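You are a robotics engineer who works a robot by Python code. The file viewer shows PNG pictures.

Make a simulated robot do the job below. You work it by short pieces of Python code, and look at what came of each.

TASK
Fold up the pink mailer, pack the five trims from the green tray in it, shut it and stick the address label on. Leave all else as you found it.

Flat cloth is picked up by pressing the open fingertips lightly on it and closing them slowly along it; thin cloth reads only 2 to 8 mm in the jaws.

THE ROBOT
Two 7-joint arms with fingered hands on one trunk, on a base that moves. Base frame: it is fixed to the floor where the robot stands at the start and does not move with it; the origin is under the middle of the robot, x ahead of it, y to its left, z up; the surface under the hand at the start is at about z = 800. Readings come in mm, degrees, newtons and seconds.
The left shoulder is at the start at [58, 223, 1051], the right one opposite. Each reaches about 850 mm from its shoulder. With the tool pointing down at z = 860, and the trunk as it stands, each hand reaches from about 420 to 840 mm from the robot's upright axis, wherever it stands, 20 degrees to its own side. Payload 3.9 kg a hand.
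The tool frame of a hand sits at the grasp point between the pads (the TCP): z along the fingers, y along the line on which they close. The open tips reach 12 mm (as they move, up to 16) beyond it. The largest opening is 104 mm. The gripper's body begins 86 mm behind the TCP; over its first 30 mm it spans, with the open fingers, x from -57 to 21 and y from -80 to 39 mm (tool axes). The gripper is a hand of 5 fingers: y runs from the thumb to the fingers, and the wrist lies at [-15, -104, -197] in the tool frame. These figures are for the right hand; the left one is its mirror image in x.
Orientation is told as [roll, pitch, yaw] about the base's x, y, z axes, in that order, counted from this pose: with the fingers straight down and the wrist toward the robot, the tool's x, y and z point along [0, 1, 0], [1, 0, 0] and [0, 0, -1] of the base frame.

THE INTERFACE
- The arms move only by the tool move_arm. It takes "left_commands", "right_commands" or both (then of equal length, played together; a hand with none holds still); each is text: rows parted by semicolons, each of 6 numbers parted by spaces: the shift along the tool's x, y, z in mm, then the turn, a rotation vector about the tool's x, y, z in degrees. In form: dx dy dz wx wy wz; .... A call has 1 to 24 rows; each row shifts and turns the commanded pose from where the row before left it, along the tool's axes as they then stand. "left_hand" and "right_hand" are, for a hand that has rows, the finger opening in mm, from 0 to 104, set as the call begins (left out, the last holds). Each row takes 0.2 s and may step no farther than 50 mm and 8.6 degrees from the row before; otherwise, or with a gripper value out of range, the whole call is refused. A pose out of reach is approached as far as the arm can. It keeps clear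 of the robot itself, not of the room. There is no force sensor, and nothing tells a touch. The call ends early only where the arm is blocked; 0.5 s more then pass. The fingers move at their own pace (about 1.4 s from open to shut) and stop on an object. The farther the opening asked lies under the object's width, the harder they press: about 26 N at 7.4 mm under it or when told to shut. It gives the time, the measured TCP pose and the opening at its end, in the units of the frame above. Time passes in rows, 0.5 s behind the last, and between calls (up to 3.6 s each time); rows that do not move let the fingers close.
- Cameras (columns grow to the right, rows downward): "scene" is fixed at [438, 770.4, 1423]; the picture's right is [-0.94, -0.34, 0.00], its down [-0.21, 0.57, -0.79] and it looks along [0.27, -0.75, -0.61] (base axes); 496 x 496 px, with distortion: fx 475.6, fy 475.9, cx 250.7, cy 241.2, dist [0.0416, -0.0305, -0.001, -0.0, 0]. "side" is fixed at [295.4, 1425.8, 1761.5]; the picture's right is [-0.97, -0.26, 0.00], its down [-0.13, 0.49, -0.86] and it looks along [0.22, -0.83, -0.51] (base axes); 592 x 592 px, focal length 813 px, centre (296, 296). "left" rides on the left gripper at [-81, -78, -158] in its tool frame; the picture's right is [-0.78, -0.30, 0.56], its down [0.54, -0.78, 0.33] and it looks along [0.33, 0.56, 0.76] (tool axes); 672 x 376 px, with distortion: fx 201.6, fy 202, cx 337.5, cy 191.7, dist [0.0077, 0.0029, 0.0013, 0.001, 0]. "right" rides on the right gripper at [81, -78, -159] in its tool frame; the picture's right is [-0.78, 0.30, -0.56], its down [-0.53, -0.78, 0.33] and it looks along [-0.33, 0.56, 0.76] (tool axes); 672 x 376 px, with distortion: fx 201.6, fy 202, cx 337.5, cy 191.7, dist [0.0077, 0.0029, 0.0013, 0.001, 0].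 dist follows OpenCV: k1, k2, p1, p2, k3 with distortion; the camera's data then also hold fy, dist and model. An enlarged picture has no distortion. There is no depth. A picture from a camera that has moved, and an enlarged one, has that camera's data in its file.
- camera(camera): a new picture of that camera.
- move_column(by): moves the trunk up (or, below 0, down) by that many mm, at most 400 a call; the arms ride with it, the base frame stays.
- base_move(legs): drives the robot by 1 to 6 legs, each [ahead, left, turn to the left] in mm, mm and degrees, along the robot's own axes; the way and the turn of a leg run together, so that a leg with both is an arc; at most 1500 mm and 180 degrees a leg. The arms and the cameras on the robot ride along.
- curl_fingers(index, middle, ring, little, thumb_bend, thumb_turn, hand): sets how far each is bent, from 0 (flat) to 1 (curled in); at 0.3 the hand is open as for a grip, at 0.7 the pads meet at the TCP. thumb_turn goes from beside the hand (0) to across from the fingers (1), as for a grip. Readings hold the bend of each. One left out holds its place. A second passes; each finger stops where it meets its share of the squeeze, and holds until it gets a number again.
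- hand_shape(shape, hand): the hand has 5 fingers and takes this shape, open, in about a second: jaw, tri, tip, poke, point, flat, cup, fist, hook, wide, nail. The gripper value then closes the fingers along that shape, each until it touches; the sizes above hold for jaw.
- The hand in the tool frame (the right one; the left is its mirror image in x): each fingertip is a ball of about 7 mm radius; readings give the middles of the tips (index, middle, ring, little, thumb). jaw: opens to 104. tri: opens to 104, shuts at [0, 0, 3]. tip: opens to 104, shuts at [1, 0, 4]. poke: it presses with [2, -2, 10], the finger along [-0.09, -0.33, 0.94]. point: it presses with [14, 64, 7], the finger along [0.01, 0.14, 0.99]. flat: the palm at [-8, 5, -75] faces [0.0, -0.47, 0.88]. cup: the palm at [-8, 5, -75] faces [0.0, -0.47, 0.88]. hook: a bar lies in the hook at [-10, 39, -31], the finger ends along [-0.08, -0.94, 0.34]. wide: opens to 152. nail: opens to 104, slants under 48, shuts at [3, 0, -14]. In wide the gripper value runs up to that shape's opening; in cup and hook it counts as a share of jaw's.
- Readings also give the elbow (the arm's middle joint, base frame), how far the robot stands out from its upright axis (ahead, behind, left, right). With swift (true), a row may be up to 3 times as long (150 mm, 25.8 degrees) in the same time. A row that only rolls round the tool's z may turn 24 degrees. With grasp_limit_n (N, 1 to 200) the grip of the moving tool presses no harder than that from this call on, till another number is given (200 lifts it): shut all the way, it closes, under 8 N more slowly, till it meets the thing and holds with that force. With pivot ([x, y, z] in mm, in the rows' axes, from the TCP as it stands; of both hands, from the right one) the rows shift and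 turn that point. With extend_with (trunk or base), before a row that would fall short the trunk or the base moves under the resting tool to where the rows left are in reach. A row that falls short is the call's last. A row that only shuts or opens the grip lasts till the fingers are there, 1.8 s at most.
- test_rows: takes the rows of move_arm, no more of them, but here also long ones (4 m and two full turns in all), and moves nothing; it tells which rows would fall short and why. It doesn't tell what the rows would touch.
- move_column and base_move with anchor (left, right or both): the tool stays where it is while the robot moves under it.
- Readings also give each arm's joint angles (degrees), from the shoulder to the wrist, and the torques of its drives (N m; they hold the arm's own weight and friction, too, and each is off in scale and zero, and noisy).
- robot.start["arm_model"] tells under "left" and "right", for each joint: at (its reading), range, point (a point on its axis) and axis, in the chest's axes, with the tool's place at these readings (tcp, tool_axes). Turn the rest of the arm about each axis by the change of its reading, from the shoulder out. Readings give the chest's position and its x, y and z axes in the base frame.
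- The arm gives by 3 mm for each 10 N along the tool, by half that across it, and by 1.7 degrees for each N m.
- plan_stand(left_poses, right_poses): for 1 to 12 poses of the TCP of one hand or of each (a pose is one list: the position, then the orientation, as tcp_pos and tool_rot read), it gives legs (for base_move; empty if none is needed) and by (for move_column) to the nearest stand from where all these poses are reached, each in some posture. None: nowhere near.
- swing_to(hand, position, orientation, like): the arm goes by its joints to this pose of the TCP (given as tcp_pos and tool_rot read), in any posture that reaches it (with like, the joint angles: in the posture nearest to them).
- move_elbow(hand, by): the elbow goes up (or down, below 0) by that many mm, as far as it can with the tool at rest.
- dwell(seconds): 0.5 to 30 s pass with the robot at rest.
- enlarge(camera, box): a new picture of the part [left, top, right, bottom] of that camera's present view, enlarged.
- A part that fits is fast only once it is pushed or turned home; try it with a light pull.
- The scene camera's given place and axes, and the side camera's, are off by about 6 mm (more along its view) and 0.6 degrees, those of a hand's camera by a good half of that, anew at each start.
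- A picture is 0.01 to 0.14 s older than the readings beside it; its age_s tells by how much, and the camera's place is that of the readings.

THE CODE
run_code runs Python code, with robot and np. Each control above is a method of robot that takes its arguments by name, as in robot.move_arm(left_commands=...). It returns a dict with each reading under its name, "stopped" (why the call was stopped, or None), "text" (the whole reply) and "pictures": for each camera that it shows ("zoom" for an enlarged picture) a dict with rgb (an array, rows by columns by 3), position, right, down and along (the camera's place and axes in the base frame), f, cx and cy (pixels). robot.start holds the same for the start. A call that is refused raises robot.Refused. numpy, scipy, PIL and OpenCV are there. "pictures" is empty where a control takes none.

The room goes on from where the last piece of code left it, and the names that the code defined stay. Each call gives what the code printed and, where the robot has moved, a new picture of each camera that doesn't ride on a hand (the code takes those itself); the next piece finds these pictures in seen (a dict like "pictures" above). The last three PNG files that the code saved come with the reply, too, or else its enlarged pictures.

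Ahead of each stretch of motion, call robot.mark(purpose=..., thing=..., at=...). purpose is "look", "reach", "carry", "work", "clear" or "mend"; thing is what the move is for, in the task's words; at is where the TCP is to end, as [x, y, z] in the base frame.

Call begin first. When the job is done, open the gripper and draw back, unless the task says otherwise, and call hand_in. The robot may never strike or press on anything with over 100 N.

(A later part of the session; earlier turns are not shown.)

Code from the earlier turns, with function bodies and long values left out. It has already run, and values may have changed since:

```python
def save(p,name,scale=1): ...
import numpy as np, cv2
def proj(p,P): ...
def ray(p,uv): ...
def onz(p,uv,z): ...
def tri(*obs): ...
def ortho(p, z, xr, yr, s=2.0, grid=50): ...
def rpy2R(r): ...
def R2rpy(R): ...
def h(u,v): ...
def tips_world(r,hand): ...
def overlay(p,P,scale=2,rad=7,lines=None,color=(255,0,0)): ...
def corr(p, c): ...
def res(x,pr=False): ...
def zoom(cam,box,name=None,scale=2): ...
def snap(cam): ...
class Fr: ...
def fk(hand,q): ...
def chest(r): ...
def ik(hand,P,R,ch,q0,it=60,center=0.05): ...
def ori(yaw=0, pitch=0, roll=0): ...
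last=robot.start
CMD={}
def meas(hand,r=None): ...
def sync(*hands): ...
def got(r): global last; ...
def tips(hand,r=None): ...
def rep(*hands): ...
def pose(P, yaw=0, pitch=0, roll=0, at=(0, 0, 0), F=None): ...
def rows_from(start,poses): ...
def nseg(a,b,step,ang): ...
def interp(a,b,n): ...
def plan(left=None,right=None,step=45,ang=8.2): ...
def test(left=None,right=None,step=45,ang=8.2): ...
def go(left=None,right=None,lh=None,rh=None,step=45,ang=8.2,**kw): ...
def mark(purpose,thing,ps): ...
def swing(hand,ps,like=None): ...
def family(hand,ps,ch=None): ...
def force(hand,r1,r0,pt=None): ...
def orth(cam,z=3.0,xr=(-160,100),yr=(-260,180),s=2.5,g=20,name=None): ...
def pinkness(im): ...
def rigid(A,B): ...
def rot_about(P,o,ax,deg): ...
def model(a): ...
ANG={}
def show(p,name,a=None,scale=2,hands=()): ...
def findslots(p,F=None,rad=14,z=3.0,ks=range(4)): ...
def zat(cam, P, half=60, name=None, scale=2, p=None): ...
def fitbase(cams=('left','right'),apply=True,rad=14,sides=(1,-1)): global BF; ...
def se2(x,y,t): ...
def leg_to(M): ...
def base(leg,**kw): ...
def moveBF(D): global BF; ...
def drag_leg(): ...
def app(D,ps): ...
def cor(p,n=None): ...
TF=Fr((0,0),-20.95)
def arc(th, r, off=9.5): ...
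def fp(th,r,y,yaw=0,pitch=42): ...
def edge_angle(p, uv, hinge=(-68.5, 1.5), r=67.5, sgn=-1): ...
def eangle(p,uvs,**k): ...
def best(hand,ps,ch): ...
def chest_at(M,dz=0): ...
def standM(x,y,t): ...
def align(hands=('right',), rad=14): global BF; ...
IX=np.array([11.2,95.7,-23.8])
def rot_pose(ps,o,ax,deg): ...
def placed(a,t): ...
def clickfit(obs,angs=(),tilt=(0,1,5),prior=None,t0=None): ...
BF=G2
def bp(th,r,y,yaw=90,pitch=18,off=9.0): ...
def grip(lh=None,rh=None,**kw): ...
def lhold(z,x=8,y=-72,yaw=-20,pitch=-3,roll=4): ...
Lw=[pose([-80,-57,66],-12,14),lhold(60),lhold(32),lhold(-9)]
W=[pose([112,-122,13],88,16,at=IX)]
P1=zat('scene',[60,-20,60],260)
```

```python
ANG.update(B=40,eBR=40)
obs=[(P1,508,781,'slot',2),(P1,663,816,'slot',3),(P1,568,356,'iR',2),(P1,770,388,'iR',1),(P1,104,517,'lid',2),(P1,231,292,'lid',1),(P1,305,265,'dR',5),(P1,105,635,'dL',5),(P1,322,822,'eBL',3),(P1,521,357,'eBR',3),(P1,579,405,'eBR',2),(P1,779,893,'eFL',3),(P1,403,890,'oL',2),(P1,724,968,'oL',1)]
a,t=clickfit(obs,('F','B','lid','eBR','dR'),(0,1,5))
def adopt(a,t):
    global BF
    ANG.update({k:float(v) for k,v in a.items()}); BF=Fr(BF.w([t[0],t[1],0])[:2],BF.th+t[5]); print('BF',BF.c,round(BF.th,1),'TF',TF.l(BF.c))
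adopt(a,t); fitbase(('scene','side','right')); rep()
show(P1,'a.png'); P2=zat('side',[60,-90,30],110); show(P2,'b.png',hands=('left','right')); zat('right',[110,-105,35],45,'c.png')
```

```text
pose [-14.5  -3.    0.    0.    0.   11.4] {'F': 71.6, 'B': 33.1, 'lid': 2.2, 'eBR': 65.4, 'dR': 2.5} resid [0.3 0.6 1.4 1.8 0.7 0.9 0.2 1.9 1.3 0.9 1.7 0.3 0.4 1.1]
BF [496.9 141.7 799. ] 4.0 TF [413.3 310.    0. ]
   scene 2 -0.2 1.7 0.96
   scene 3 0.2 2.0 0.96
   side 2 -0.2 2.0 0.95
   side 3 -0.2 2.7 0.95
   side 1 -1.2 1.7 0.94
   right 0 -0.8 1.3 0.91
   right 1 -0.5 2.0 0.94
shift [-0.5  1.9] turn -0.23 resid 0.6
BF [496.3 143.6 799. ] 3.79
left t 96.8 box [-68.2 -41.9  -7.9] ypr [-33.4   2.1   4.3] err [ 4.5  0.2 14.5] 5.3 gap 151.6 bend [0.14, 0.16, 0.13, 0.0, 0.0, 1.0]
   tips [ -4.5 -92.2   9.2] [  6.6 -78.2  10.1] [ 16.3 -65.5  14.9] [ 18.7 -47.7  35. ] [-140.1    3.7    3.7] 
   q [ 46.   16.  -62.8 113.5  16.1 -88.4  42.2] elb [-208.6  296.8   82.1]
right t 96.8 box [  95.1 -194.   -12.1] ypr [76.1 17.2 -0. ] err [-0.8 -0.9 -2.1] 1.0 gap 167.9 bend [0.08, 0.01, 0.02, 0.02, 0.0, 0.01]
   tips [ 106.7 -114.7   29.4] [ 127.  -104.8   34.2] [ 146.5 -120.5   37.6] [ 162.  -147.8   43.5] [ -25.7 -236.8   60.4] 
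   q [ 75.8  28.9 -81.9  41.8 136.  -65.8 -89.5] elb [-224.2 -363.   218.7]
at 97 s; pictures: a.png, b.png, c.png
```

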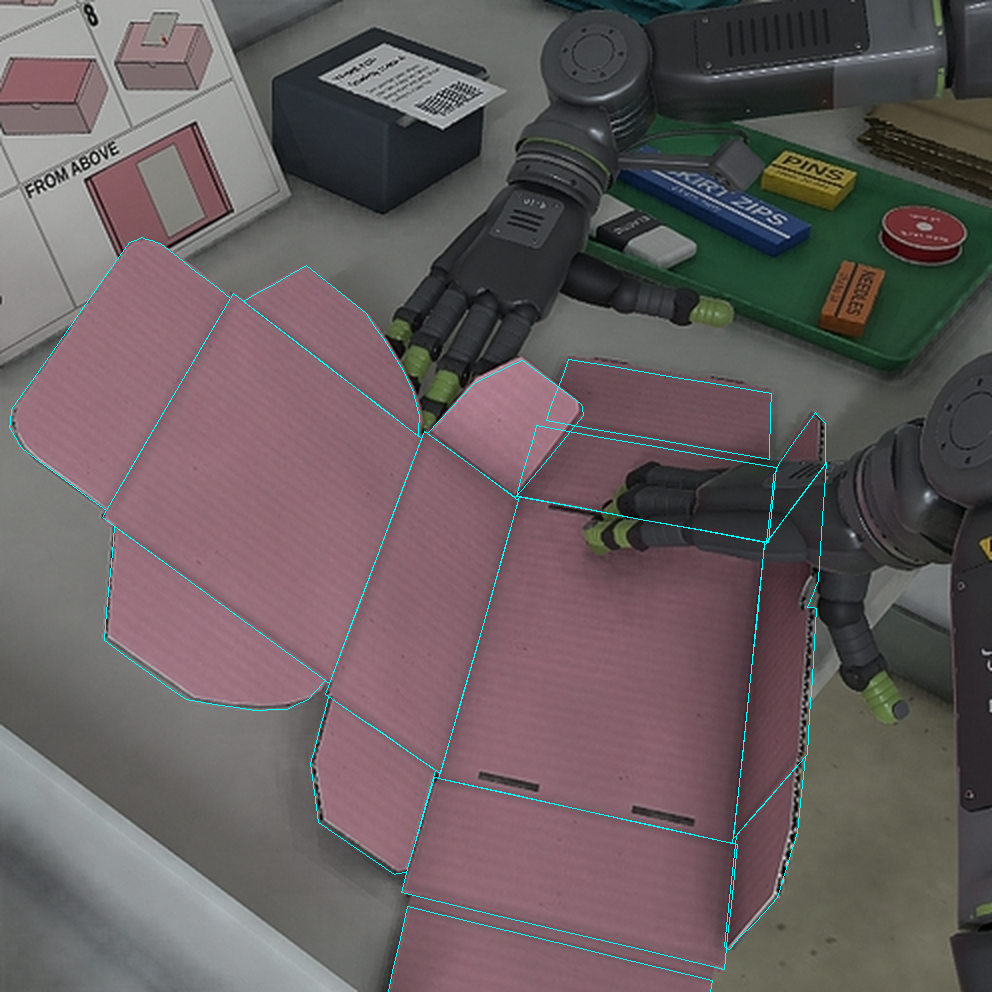

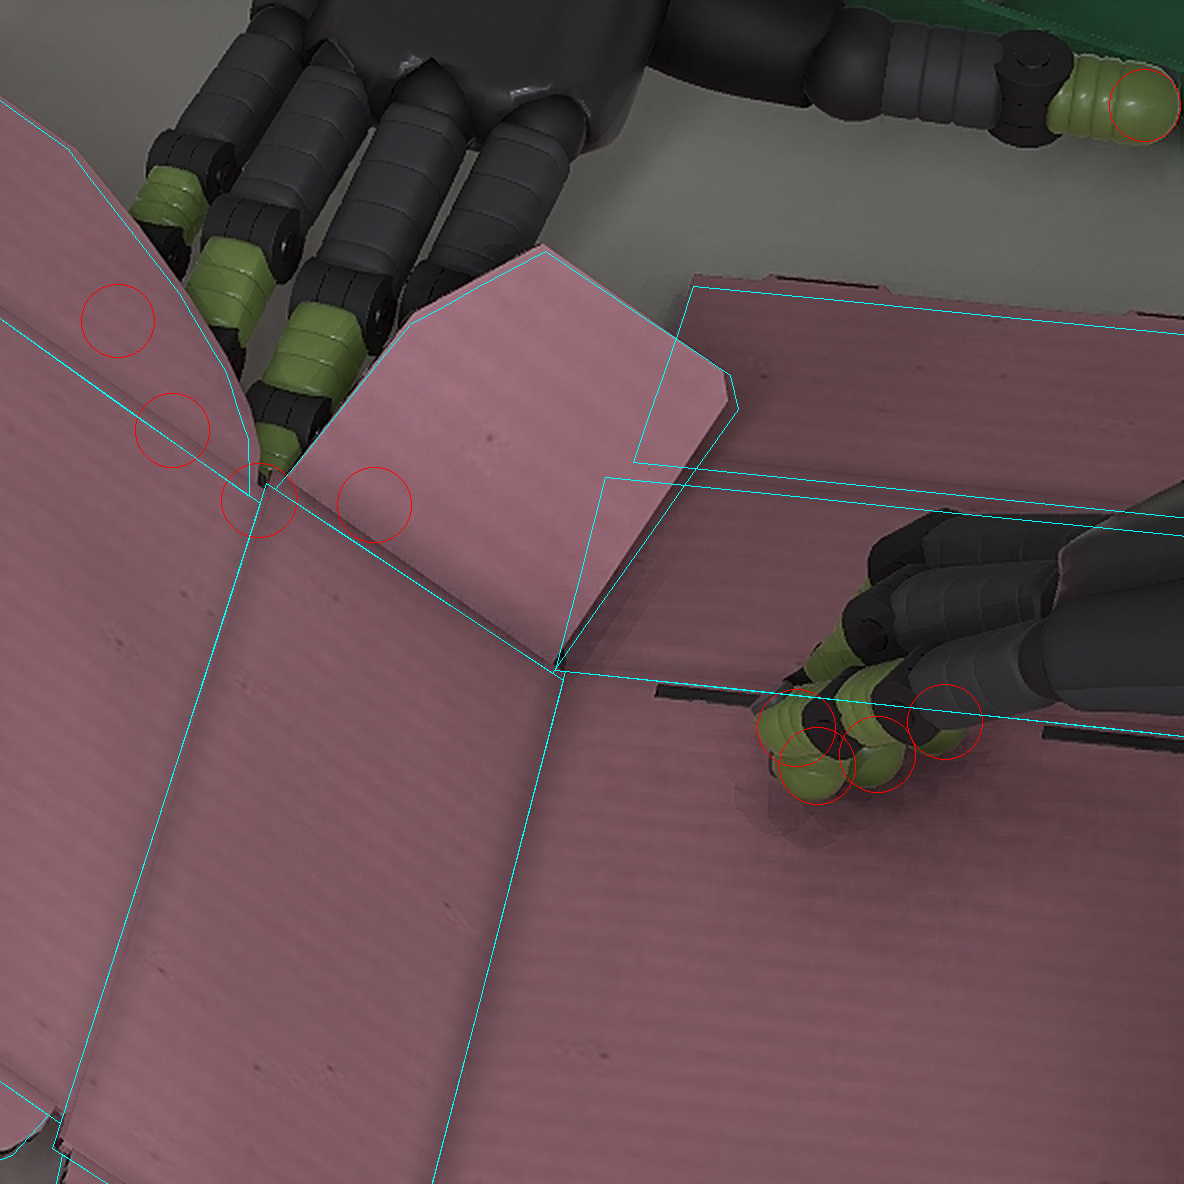

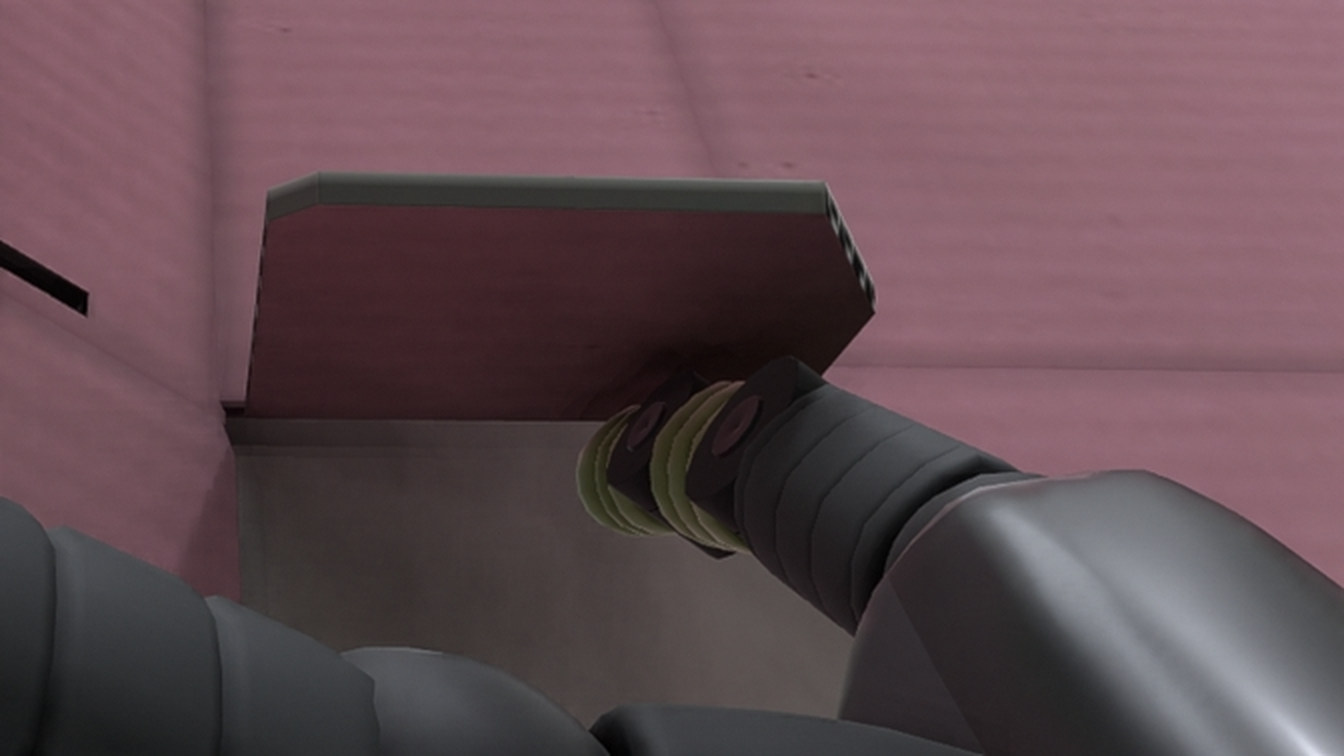

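```python
MD=np.array([-10,106.8,-18.7])
oB=BF.w([68.5,0,1.5]); axB=BF.R@[0,-1,0]
R1=[rot_pose(CMD['right'],oB,axB,d) for d in(7,14,20)]
def follow(ps,pt,d,o=None,ax=None):
    # move the tool point pt round the hinge by d degrees, the hand's orientation kept
    X=ps[0]+ps[1]@pt; X2=rot_pose((X,np.eye(3)),oB if o is None else o,axB if ax is None else ax,d)[0]; return (ps[0]+X2-X,ps[1])
R2=[follow(R1[-1],MD,d) for d in(8,16)]
for ps in(R1[-1],R2[-1]): print(*[np.round(BF.l(ps[0]+ps[1]@np.array(v))) for v in last['right_fingertips']])
test(right=R1+R2)
mark('work','pink mailer back wall',R2[-1])
go([(CMD['left'][0]+[0,0,-5],CMD['left'][1])],R1,step=12,ang=4)
rep(); fitbase(('scene','side','right'),rad=20)
ANG.update(B=53); P1=zat('scene',[60,-20,60],260); show(P1,'a.png'); save(snap('right'),'c.png',2)
```

```text
[  93. -114.   44.] [ 111. -104.   55.] [ 128. -120.   65.] [ 141. -147.   76.] [ -40. -238.   26.]
[  76. -114.   53.] [  93. -104.   65.] [ 111. -120.   74.] [ 124. -147.   85.] [ -57. -238.   35.]
every row is in reach
right fingertips at the last pose, as now bent (base frame): [[580.0, 34.0, 852.0], [597.0, 47.0, 865.0], [615.0, 33.0, 873.0], [630.0, 6.0, 884.0], [455.0, -98.0, 834.0]]
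left t 98.9 box [-68.6 -41.5  -8.2] ypr [-33.3   3.2   4.3] err [ 4.1  0.6 19.2] 6.4 gap 151.6 bend [0.14, 0.15, 0.13, 0.0, 0.0, 1.0]
   tips [ -3.4 -93.1  10.6] [  7.1 -78.9  11.4] [ 15.6 -64.7  16.2] [ 17.7 -46.7  36.2] [-140.4    4.1    3.4] 
   q [ 45.3  16.5 -63.1 113.8  14.8 -87.3  42.6] elb [-211.1  302.3   81.4]
right t 98.9 box [  99.7 -195.5   -0.3] ypr [ 83.1  20.7 -20.9] err [ 1.6 -2.4 -0.4] 1.0 gap 167.0 bend [0.08, 0.01, 0.02, 0.02, 0.0, 0.01]
   tips [  95.7 -115.4   41.2] [ 113.9 -106.6   53.2] [ 130.8 -121.8   63.7] [ 143.4 -149.    74.7] [ -38.5 -238.5   26.5] 
   q [  69.9   39.1  -76.8   61.5  136.   -48.7 -102.2] elb [-265.9 -410.2  206.5]
   scene 2 -0.2 -0.0 0.96
   scene 3 0.2 -0.0 0.96
   side 2 -0.2 0.3 0.95
   side 3 -0.2 0.7 0.95
   right 0 -1.5 -1.0 0.91
   right 1 -1.5 -0.7 0.93
shift [-0.8 -0.1] turn -0.37 resid 0.8
BF [495.5 143.4 799. ] 3.42
at 99 s; pictures: scene, side, a.png, c.png
```

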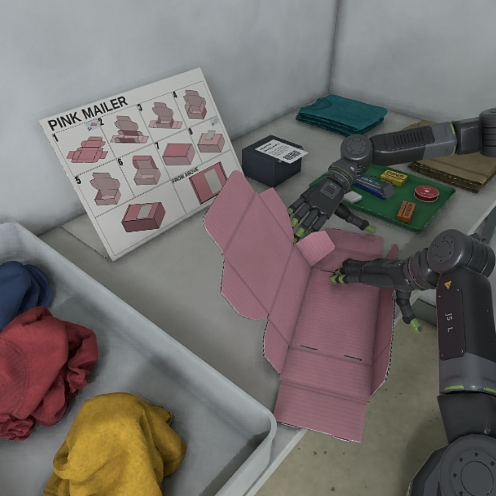

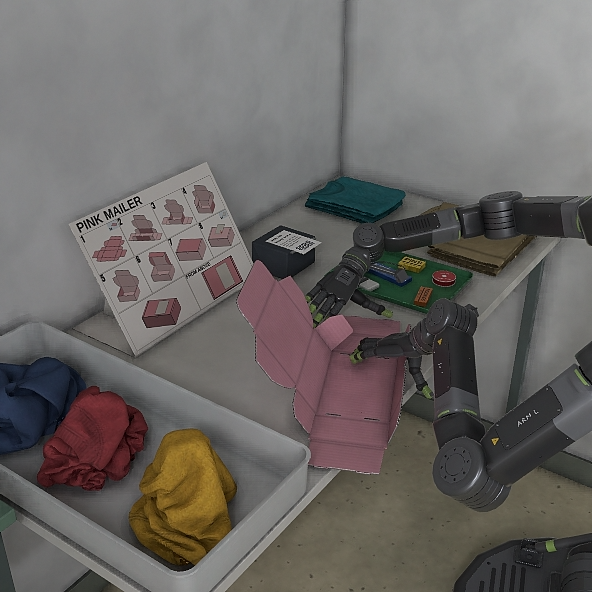

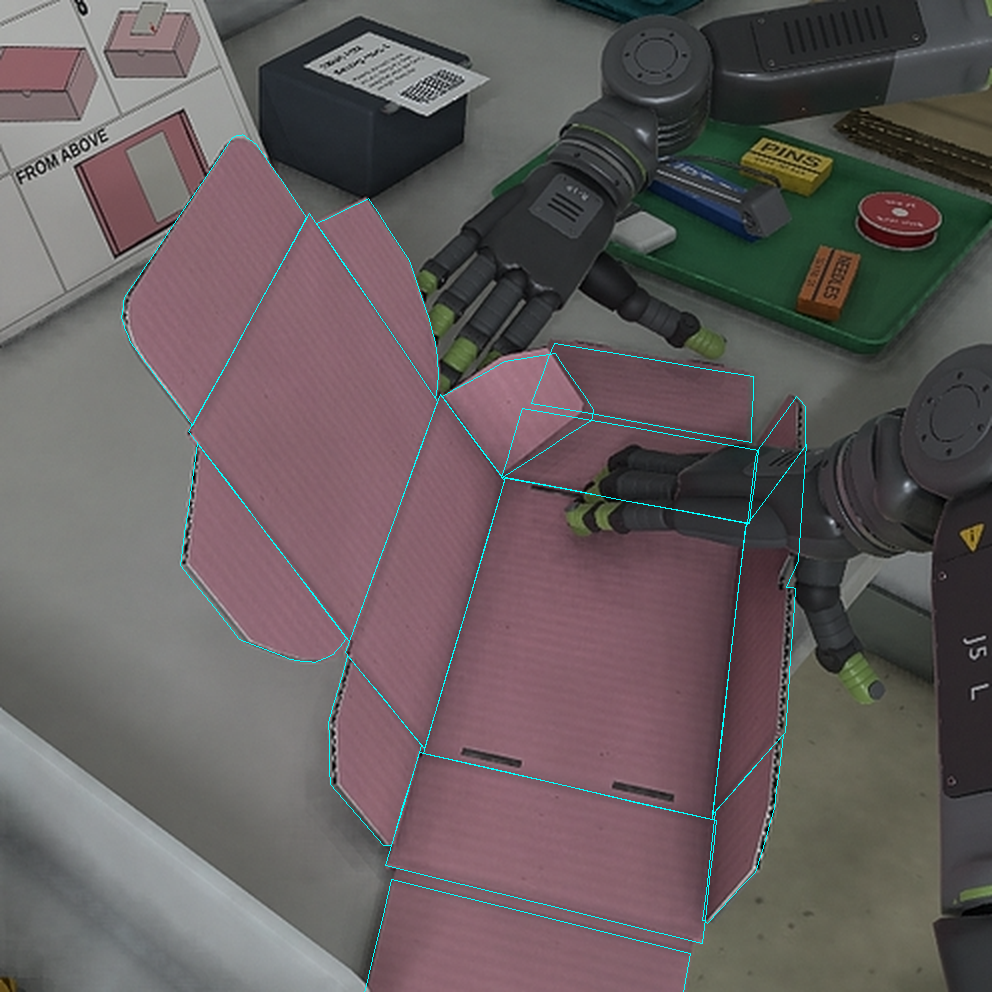

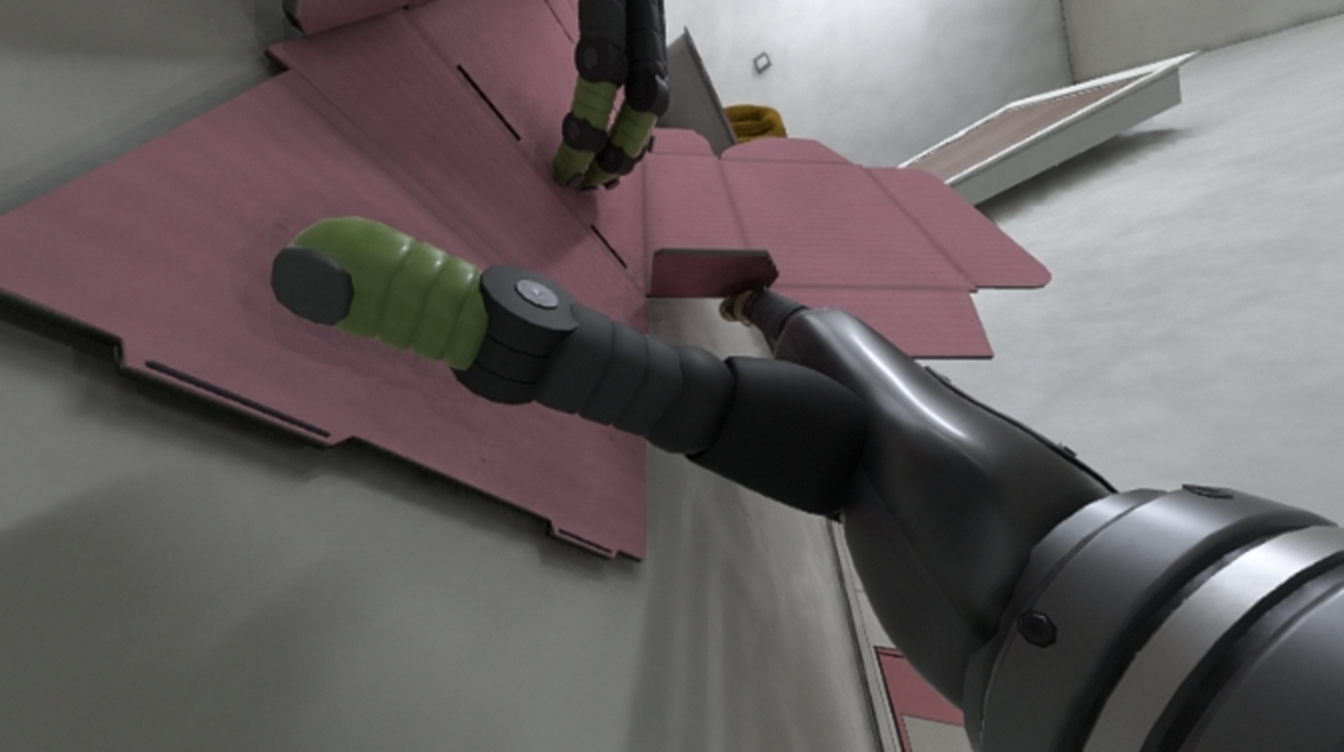

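```python
import inspect
rep()
print(ANG)
p=snap('scene'); save(p,'s0.png') if False else None
z1=zat('scene',[60,0,40],230,'a.png')
z2=zat('side',[60,0,40],260,'b.png')
```

```text
left t 98.9 box [-67.5 -41.9  -8.2] ypr [-32.9   3.2   4.3] err [ 4.1  0.6 19.2] 6.4 gap 151.6 bend [0.14, 0.15, 0.13, 0.0, 0.0, 1.0]
   tips [ -2.  -93.   10.6] [  8.4 -78.7  11.4] [ 16.8 -64.5  16.2] [ 18.8 -46.5  36.2] [-139.6    3.3    3.4] 
   q [ 45.3  16.5 -63.1 113.8  14.8 -87.3  42.6] elb [-212.2  301.1   81.4]
right t 98.9 box [ 101.8 -194.7   -0.3] ypr [ 83.5  20.7 -20.9] err [ 1.6 -2.4 -0.4] 1.0 gap 167.0 bend [0.08, 0.01, 0.02, 0.02, 0.0, 0.01]
   tips [  97.2 -114.7   41.2] [ 115.4 -105.7   53.2] [ 132.3 -120.8   63.7] [ 145.2 -148.    74.7] [ -36.2 -238.7   26.5] 
   q [  69.9   39.1  -76.8   61.5  136.   -48.7 -102.2] elb [-262.4 -411.8  206.5]
{'F': 71.56081178616868, 'B': 53, 'eBR': 65.4047089352198, 'lid': 2.2104397725867564, 'dR': 2.525075111804553}
at 99 s; pictures: a.png, b.png
```

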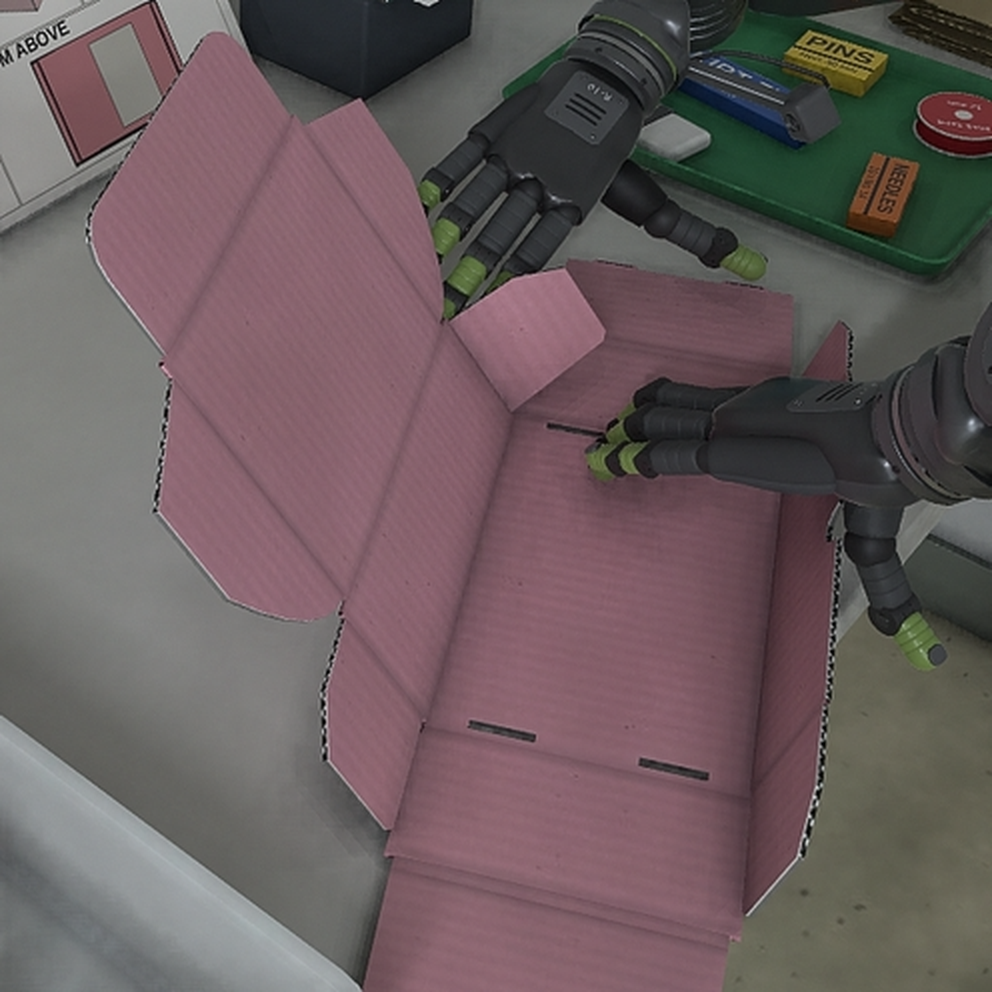

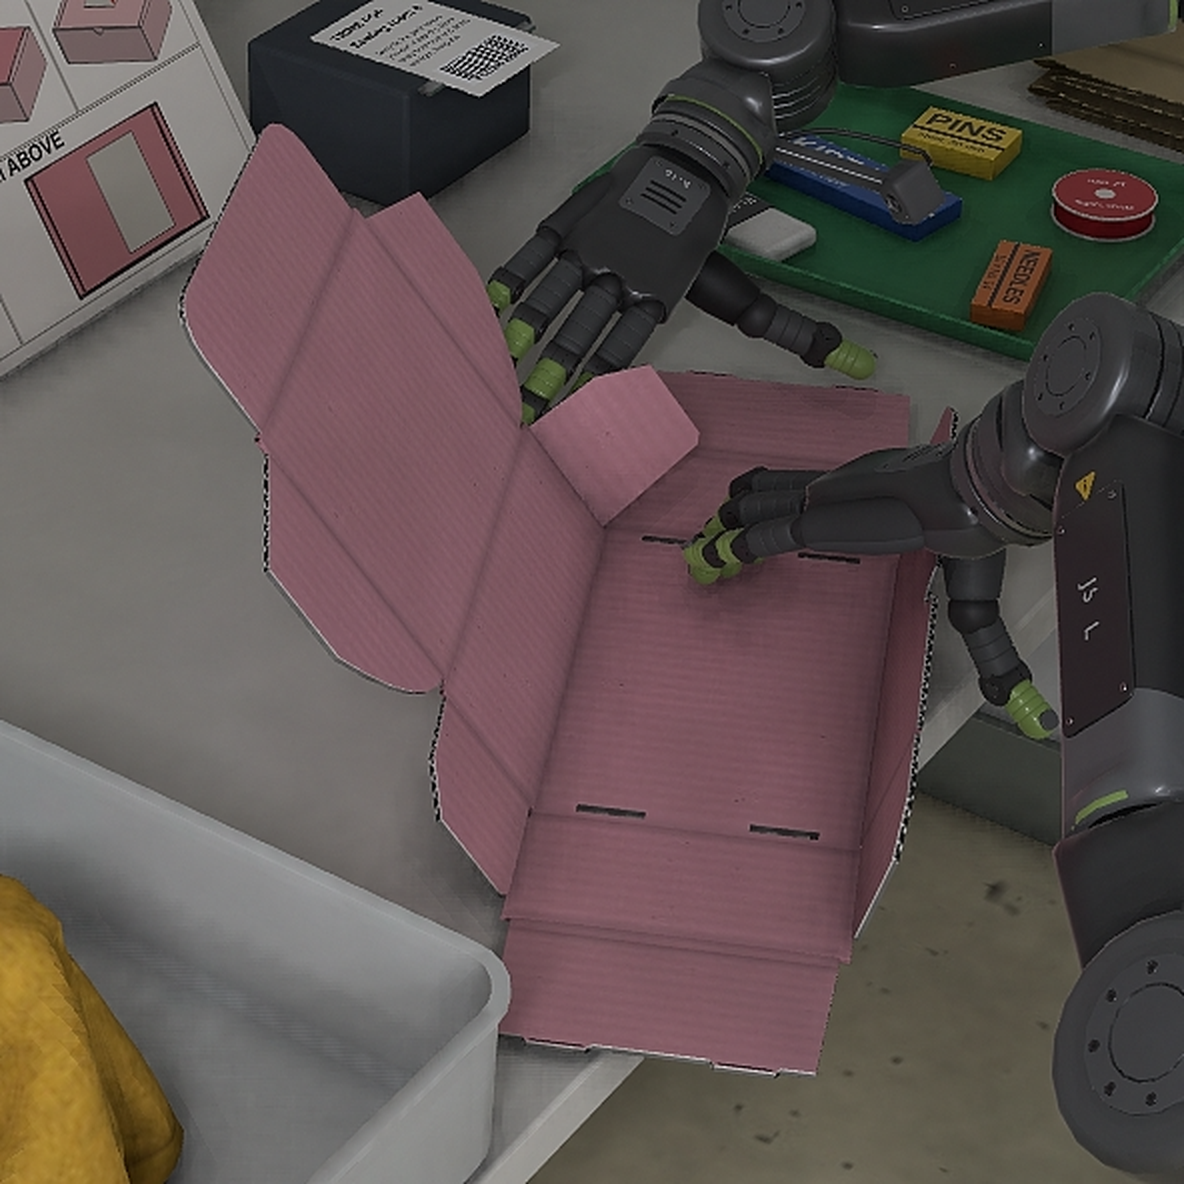

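```python
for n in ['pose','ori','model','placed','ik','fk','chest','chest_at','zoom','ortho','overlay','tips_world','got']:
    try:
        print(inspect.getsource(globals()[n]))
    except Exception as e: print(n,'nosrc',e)
p=snap('scene'); save(p,'c.png') if False else None
from PIL import Image
Image.fromarray(p['rgb']).resize((992,992),Image.LANCZOS).save('a.png')
p2=snap('side'); Image.fromarray(p2['rgb']).resize((1184,1184),Image.LANCZOS).save('b.png')
```

```text
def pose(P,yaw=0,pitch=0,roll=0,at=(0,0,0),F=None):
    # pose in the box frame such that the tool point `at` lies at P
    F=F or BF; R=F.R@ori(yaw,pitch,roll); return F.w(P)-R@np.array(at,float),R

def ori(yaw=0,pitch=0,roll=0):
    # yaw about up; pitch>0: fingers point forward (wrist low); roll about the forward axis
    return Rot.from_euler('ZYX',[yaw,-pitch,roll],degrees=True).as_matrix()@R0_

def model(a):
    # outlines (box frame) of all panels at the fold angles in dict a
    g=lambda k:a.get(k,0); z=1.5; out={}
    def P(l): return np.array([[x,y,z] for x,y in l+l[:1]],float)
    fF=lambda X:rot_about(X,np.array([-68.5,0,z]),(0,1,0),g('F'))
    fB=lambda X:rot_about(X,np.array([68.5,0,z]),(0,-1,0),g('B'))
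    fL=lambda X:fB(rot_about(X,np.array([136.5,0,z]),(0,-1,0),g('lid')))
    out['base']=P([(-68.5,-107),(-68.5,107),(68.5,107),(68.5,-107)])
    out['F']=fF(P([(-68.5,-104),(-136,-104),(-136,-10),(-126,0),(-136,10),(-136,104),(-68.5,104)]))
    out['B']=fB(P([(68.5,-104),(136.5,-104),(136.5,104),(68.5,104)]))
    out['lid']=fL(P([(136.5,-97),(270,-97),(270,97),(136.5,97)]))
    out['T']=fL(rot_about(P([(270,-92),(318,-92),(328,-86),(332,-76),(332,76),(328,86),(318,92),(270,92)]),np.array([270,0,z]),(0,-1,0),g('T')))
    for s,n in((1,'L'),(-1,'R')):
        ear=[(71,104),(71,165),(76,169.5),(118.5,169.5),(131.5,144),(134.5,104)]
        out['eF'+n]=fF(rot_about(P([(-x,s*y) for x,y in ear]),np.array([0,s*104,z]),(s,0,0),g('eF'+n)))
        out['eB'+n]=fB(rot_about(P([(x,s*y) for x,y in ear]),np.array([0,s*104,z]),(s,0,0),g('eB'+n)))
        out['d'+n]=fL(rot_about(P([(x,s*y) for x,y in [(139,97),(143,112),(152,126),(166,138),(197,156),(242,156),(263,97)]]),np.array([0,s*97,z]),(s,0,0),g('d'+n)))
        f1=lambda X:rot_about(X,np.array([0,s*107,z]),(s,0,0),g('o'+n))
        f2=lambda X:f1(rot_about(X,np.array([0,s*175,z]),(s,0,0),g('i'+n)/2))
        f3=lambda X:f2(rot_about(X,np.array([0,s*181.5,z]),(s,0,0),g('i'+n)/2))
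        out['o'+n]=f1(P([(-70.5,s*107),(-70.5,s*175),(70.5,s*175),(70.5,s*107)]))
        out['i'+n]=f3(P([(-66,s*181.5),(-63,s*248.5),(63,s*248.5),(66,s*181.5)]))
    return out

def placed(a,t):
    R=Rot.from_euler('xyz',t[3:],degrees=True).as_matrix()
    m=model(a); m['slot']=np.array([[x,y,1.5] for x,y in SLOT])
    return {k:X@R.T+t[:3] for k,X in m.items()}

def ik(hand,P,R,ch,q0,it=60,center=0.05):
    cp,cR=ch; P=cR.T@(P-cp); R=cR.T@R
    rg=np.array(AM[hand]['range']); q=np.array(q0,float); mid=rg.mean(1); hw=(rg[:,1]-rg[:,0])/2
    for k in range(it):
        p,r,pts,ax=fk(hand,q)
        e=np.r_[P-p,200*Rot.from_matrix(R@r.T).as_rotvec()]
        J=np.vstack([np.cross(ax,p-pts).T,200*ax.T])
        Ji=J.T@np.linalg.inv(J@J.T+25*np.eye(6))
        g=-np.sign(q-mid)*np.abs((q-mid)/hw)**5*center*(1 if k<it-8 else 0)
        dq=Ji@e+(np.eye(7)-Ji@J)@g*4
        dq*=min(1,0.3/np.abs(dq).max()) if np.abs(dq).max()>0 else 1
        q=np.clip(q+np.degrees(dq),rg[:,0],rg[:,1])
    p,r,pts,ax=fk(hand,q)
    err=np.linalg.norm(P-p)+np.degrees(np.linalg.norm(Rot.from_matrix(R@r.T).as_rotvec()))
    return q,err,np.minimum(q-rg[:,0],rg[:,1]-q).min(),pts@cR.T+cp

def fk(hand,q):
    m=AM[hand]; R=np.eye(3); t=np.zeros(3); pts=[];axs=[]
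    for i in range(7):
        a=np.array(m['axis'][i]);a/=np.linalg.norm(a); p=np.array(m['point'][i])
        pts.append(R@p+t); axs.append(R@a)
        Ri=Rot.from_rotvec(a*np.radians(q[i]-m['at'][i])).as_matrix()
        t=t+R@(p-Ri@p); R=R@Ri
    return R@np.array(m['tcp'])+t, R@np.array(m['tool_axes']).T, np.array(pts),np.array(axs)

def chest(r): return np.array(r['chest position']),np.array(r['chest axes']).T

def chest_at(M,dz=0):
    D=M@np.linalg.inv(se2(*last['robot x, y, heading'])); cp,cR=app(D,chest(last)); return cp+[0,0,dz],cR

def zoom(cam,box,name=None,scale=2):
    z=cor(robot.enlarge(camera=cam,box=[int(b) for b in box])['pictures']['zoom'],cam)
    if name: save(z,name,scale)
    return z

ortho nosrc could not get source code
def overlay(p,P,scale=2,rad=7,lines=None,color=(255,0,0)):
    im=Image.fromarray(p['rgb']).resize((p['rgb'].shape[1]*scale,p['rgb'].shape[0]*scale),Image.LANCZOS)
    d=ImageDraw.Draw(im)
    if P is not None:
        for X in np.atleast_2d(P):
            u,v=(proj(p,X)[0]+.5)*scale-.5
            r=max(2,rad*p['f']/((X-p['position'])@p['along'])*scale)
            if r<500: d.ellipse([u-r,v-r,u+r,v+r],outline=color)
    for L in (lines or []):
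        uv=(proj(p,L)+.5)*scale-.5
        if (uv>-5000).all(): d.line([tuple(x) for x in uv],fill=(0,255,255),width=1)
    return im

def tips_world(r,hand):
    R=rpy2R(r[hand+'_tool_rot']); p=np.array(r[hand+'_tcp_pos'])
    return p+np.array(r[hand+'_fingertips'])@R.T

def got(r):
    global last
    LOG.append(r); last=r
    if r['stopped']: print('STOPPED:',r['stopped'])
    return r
at 99 s; pictures: a.png, b.png
```

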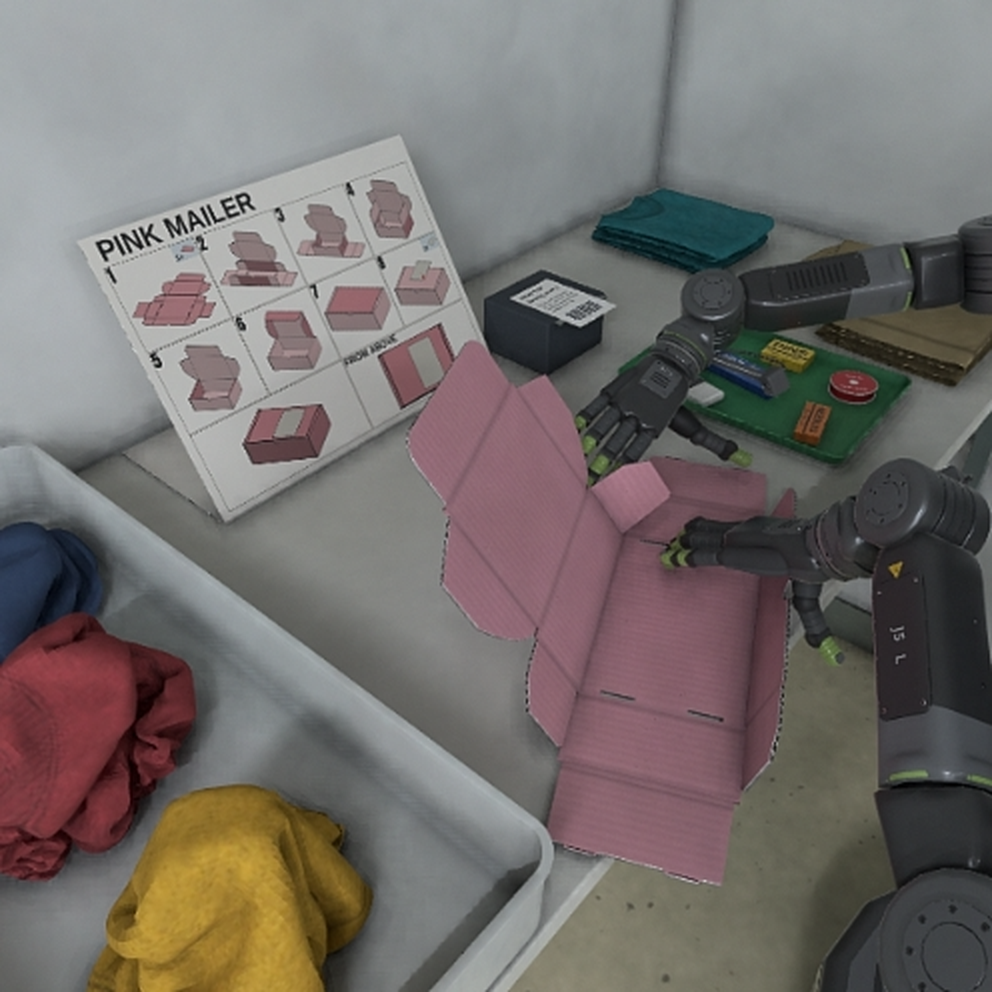

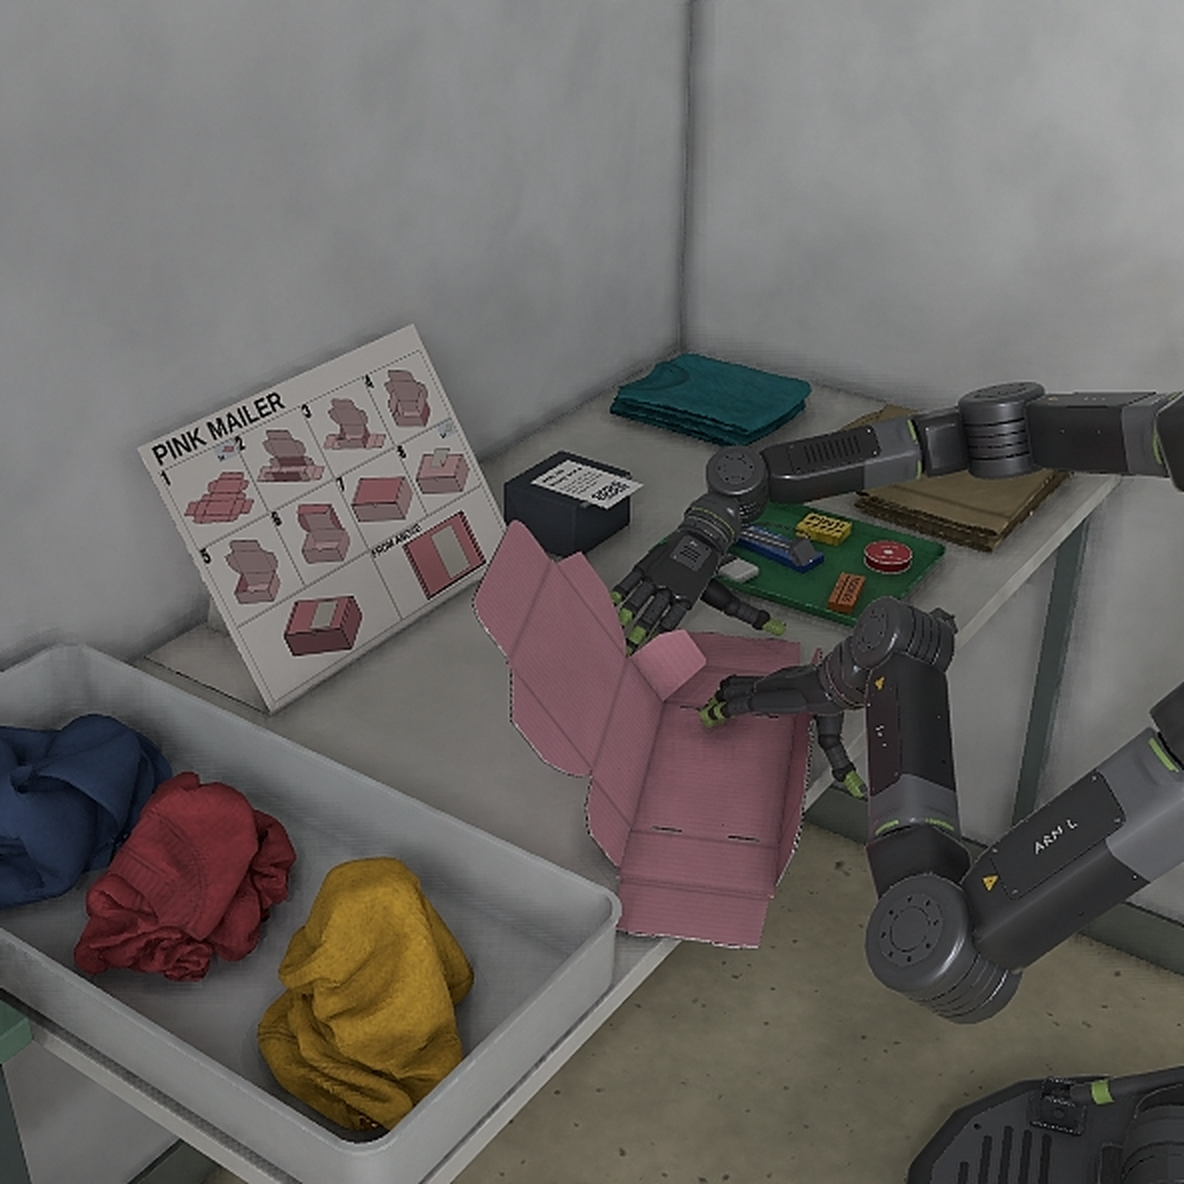

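```python
def wallrn(X,th):
    t=np.radians(th); d=np.array(X)-[68.5,0,1.5]
    return d[...,0]*np.cos(t)+d[...,2]*np.sin(t), d[...,0]*np.sin(t)-d[...,2]*np.cos(t)
def wallpt(th,r,n,y):
    t=np.radians(th); return np.array([68.5+r*np.cos(t)+n*np.sin(t),y,1.5+r*np.sin(t)-n*np.cos(t)])
FT=np.array(last['right_fingertips']); print(FT)
def tipsat(ps,ft): return BF.l(ps[0]+ft@ps[1].T)
m0=tipsat(CMD['right'],FT)[1]; print('cmd middle',m0,wallrn(m0,53),'meas',wallrn(BF.l(tips('right'))[1],53))
r0,n0=wallrn(m0,53)
def ear(T,th):
    r,n=wallrn(T[0],th); dy=-104-T[0][1]; return np.degrees(np.arctan2(-n,dy)+np.arcsin(min(1,8.5/np.hypot(n,dy))))
print('ear now',ear(BF.l(tips('right')),53))
PATH=[]
for th,yaw,pit,rol in [(62,85,19,-26),(71,87,17,-31),(80,89,15,-36),(90,91,13,-41)]:
    ps=pose(wallpt(th,r0-0.06*(th-53),n0,m0[1]),yaw,pit,rol,at=FT[1]); T=tipsat(ps,FT)+[1.6,-2.4,0]
    b=best('right',ps,chest(last))
    print(th,'ear',round(ear(T,th)),'thumb',T[4],'rn',np.round(wallrn(T[:4],th),0).tolist(),b[1:4]); PATH.append(ps)
test(right=PATH)
```

```text
[[  8.8  88.6 -15. ]
 [ -9.7 103.1 -15.8]
 [-32.2  94.6 -22.7]
 [-53.9  74.6 -35.1]
 [107.  -46.  -90.1]]
cmd middle [ 112.5 -103.8   54.6] (np.float64(68.89214775662032), np.float64(3.1335290343132556)) meas (np.float64(69.49197327692787), np.float64(6.332464969798))
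ear now 57.44465312643657
62 ear 64 thumb [ -44.7 -239.7   26.6] rn [[50.0, 69.0, 88.0, 105.0], [-4.0, 5.0, 13.0, 17.0]] (array([ 48.,  30., -30.,  69.,  94., -64., -91.]), np.float64(0.0), 51)
71 ear 64 thumb [ -50.5 -242.4   24.4] rn [[50.0, 68.0, 87.0, 104.0], [-6.0, 5.0, 14.0, 20.0]] (array([ 46.,  32., -30.,  75.,  93., -61., -92.]), np.float64(0.0), 54)
80 ear 64 thumb [ -55.7 -245.6   20.4] rn [[50.0, 68.0, 86.0, 104.0], [-7.0, 5.0, 16.0, 22.0]] (array([ 44.,  34., -30.,  80.,  92., -58., -94.]), np.float64(0.0), 57)
90 ear 64 thumb [ -61.1 -249.2   14.7] rn [[51.0, 67.0, 84.0, 103.0], [-9.0, 5.0, 17.0, 26.0]] (array([ 41.,  36., -30.,  84.,  92., -55., -97.]), np.float64(0.0), 59)
every row is in reach
right fingertips at the last pose, as now bent (base frame): [[560.0, 31.0, 852.0], [574.0, 44.0, 867.0], [587.0, 33.0, 884.0], [597.0, 9.0, 903.0], [448.0, -106.0, 813.0]]
at 99 s; pictures: scene, side
```

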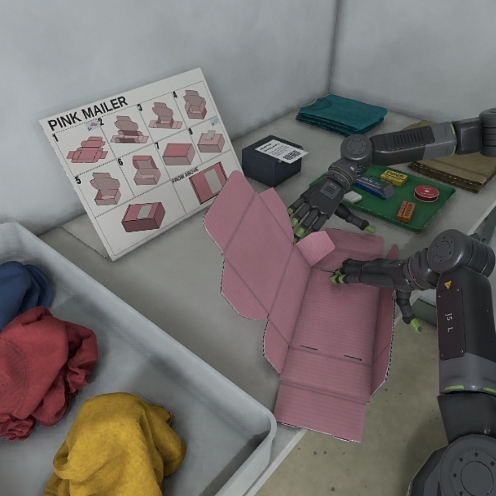

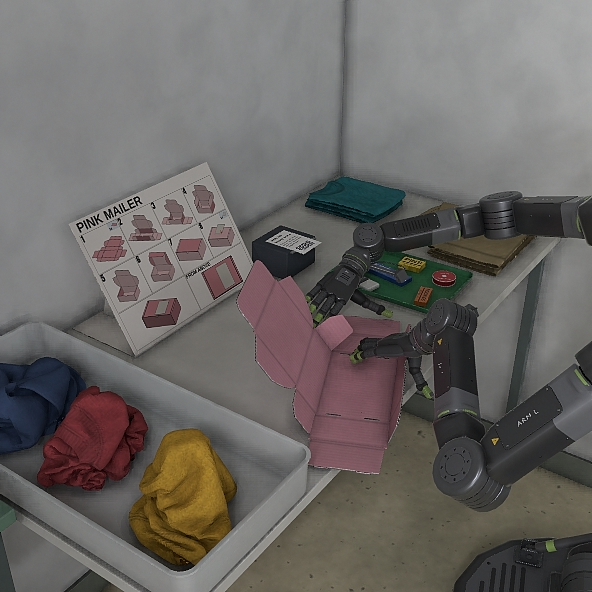

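```python
CAMR=np.array([81,-78,-159.]); WR=np.array([-15,-104,-197.])
for ps in PATH: print('cam',tipsat(ps,CAMR[None])[0],TF.l(ps[0]+ps[1]@CAMR),'wrist',tipsat(ps,WR[None])[0])
z=zat('right',[100,-100,50],120,'a.png')
z=zat('scene',[90,-110,50],70,'b.png')
print(last['right_fingertips'])
```

```text
cam [ -57.8 -290.6   85.5] [478.7  22.5  85.5] wrist [   7.2 -345.9  149.1]
cam [ -68.  -291.    84.4] [469.6  18.   84.4] wrist [  -7.9 -343.1  155.2]
cam [ -77.6 -292.1   80.7] [461.3  13.   80.7] wrist [ -23.1 -340.8  158.2]
cam [ -87.5 -294.    74.8] [453.1   7.2  74.8] wrist [ -39.2 -339.1  158.2]
[[8.8, 88.6, -15.0], [-9.7, 103.1, -15.8], [-32.2, 94.6, -22.7], [-53.9, 74.6, -35.1], [107.0, -46.0, -90.1]]
at 99 s; pictures: a.png, b.png
```

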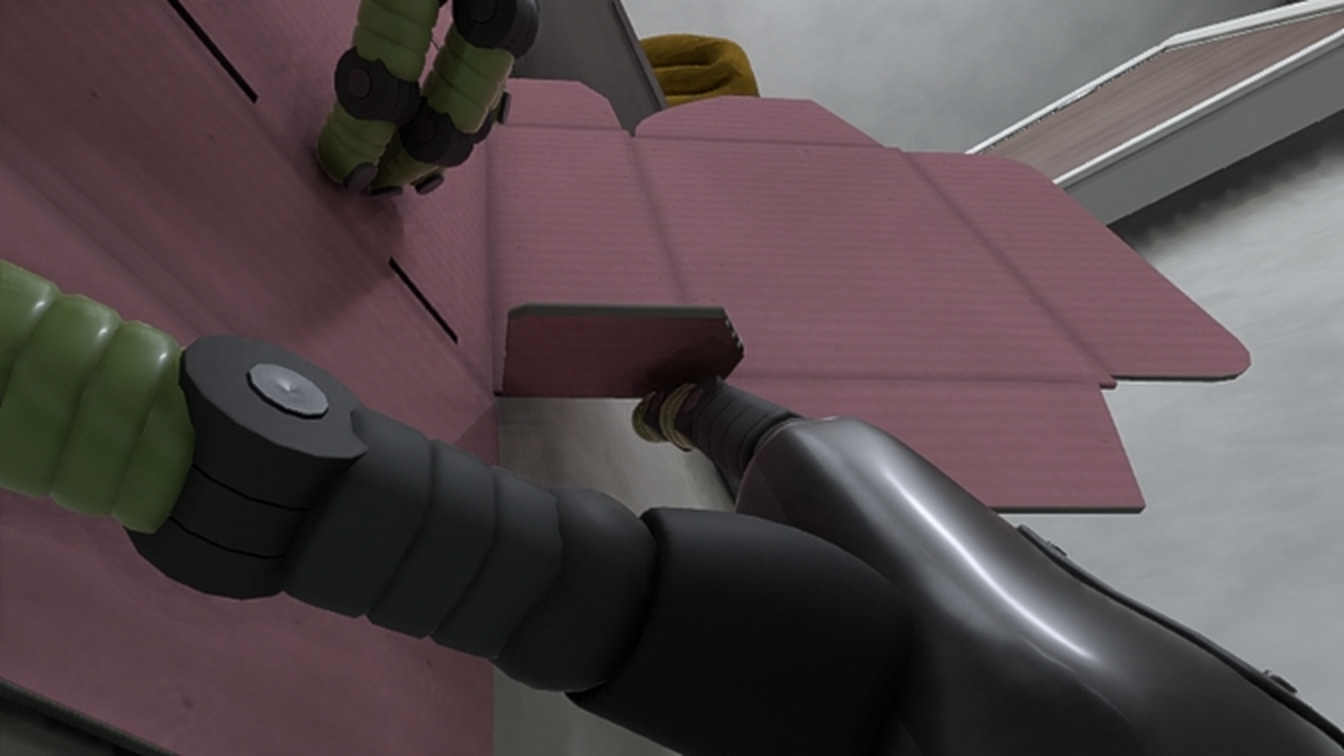

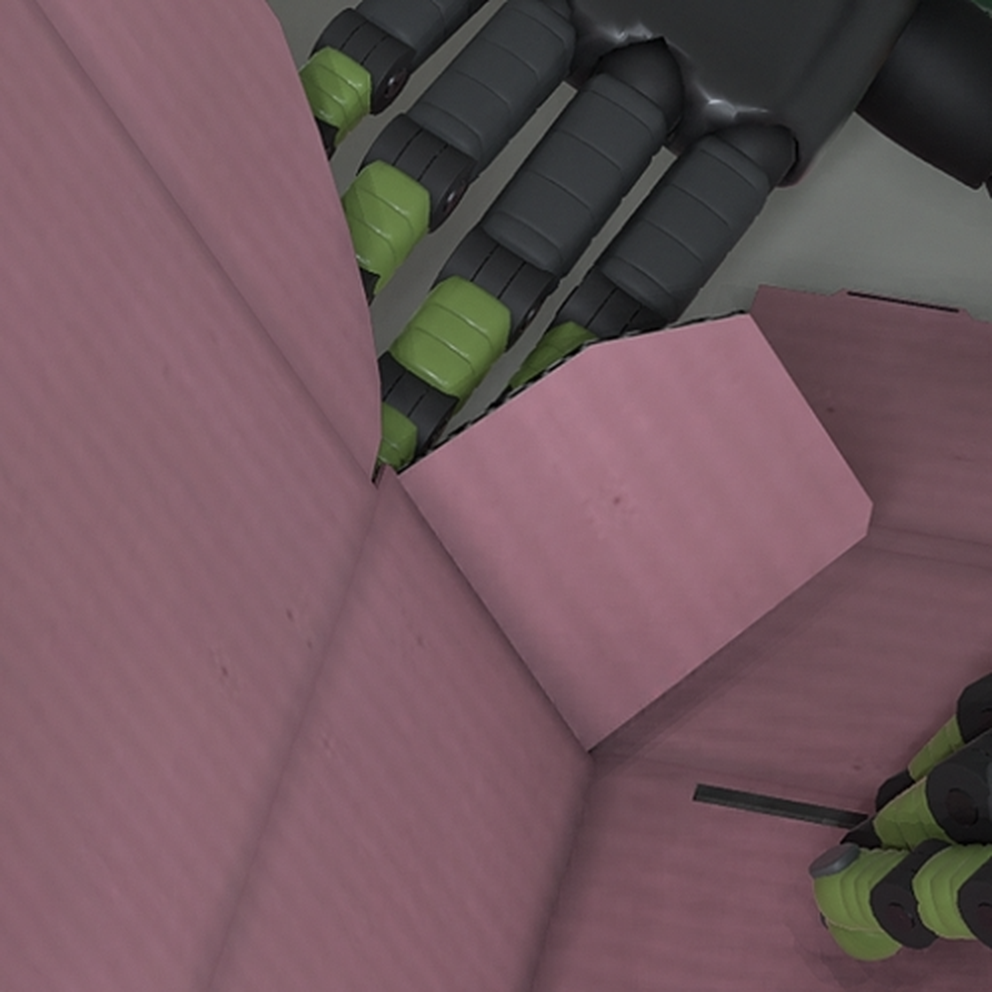

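```python
PATH[-1]=pose(wallpt(91,r0-0.06*38,n0,m0[1]),92,12.5,-40,at=FT[1])
mark('work','back wall of the pink mailer',PATH[-1])
go(right=PATH,step=14,ang=5); rep()
ANG['B']=89
z1=zat('scene',[60,0,60],230); show(z1,'a.png',hands=('left','right'))
z2=zat('right',[70,-100,70],130,'b.png')
```

```text
left t 101.1 box [-67.2 -42.   -7.9] ypr [-32.9   3.2   4.3] err [ 4.4  0.5 19.5] 6.4 gap 152.0 bend [0.14, 0.16, 0.13, 0.0, 0.0, 1.0]
   tips [ -2.9 -92.7  11.2] [  8.7 -78.8  11.7] [ 17.1 -64.6  16.5] [ 19.  -46.6  36.5] [-138.5    3.3    2. ] 
   q [ 45.4  16.4 -63.  113.8  14.8 -87.3  42.6] elb [-213.5  301.7   78.4]
right t 101.1 box [  79.  -203.2   29.7] ypr [ 90.9  12.3 -40.1] err [ 2.4 -2.9  1.8] 1.2 gap 168.4 bend [0.07, 0.01, 0.02, 0.02, 0.0, 0.01]
   tips [  61.7 -119.6   54.7] [  76.6 -107.1   69.3] [  87.7 -118.7   87.1] [  96.7 -143.2  105.7] [ -60.2 -250.3   19.9] 
   q [  69.    50.7  -78.1   84.   127.   -32.2 -107.5] elb [-305.9 -456.7  219.7]
at 101 s; pictures: scene, side, a.png, b.png
```

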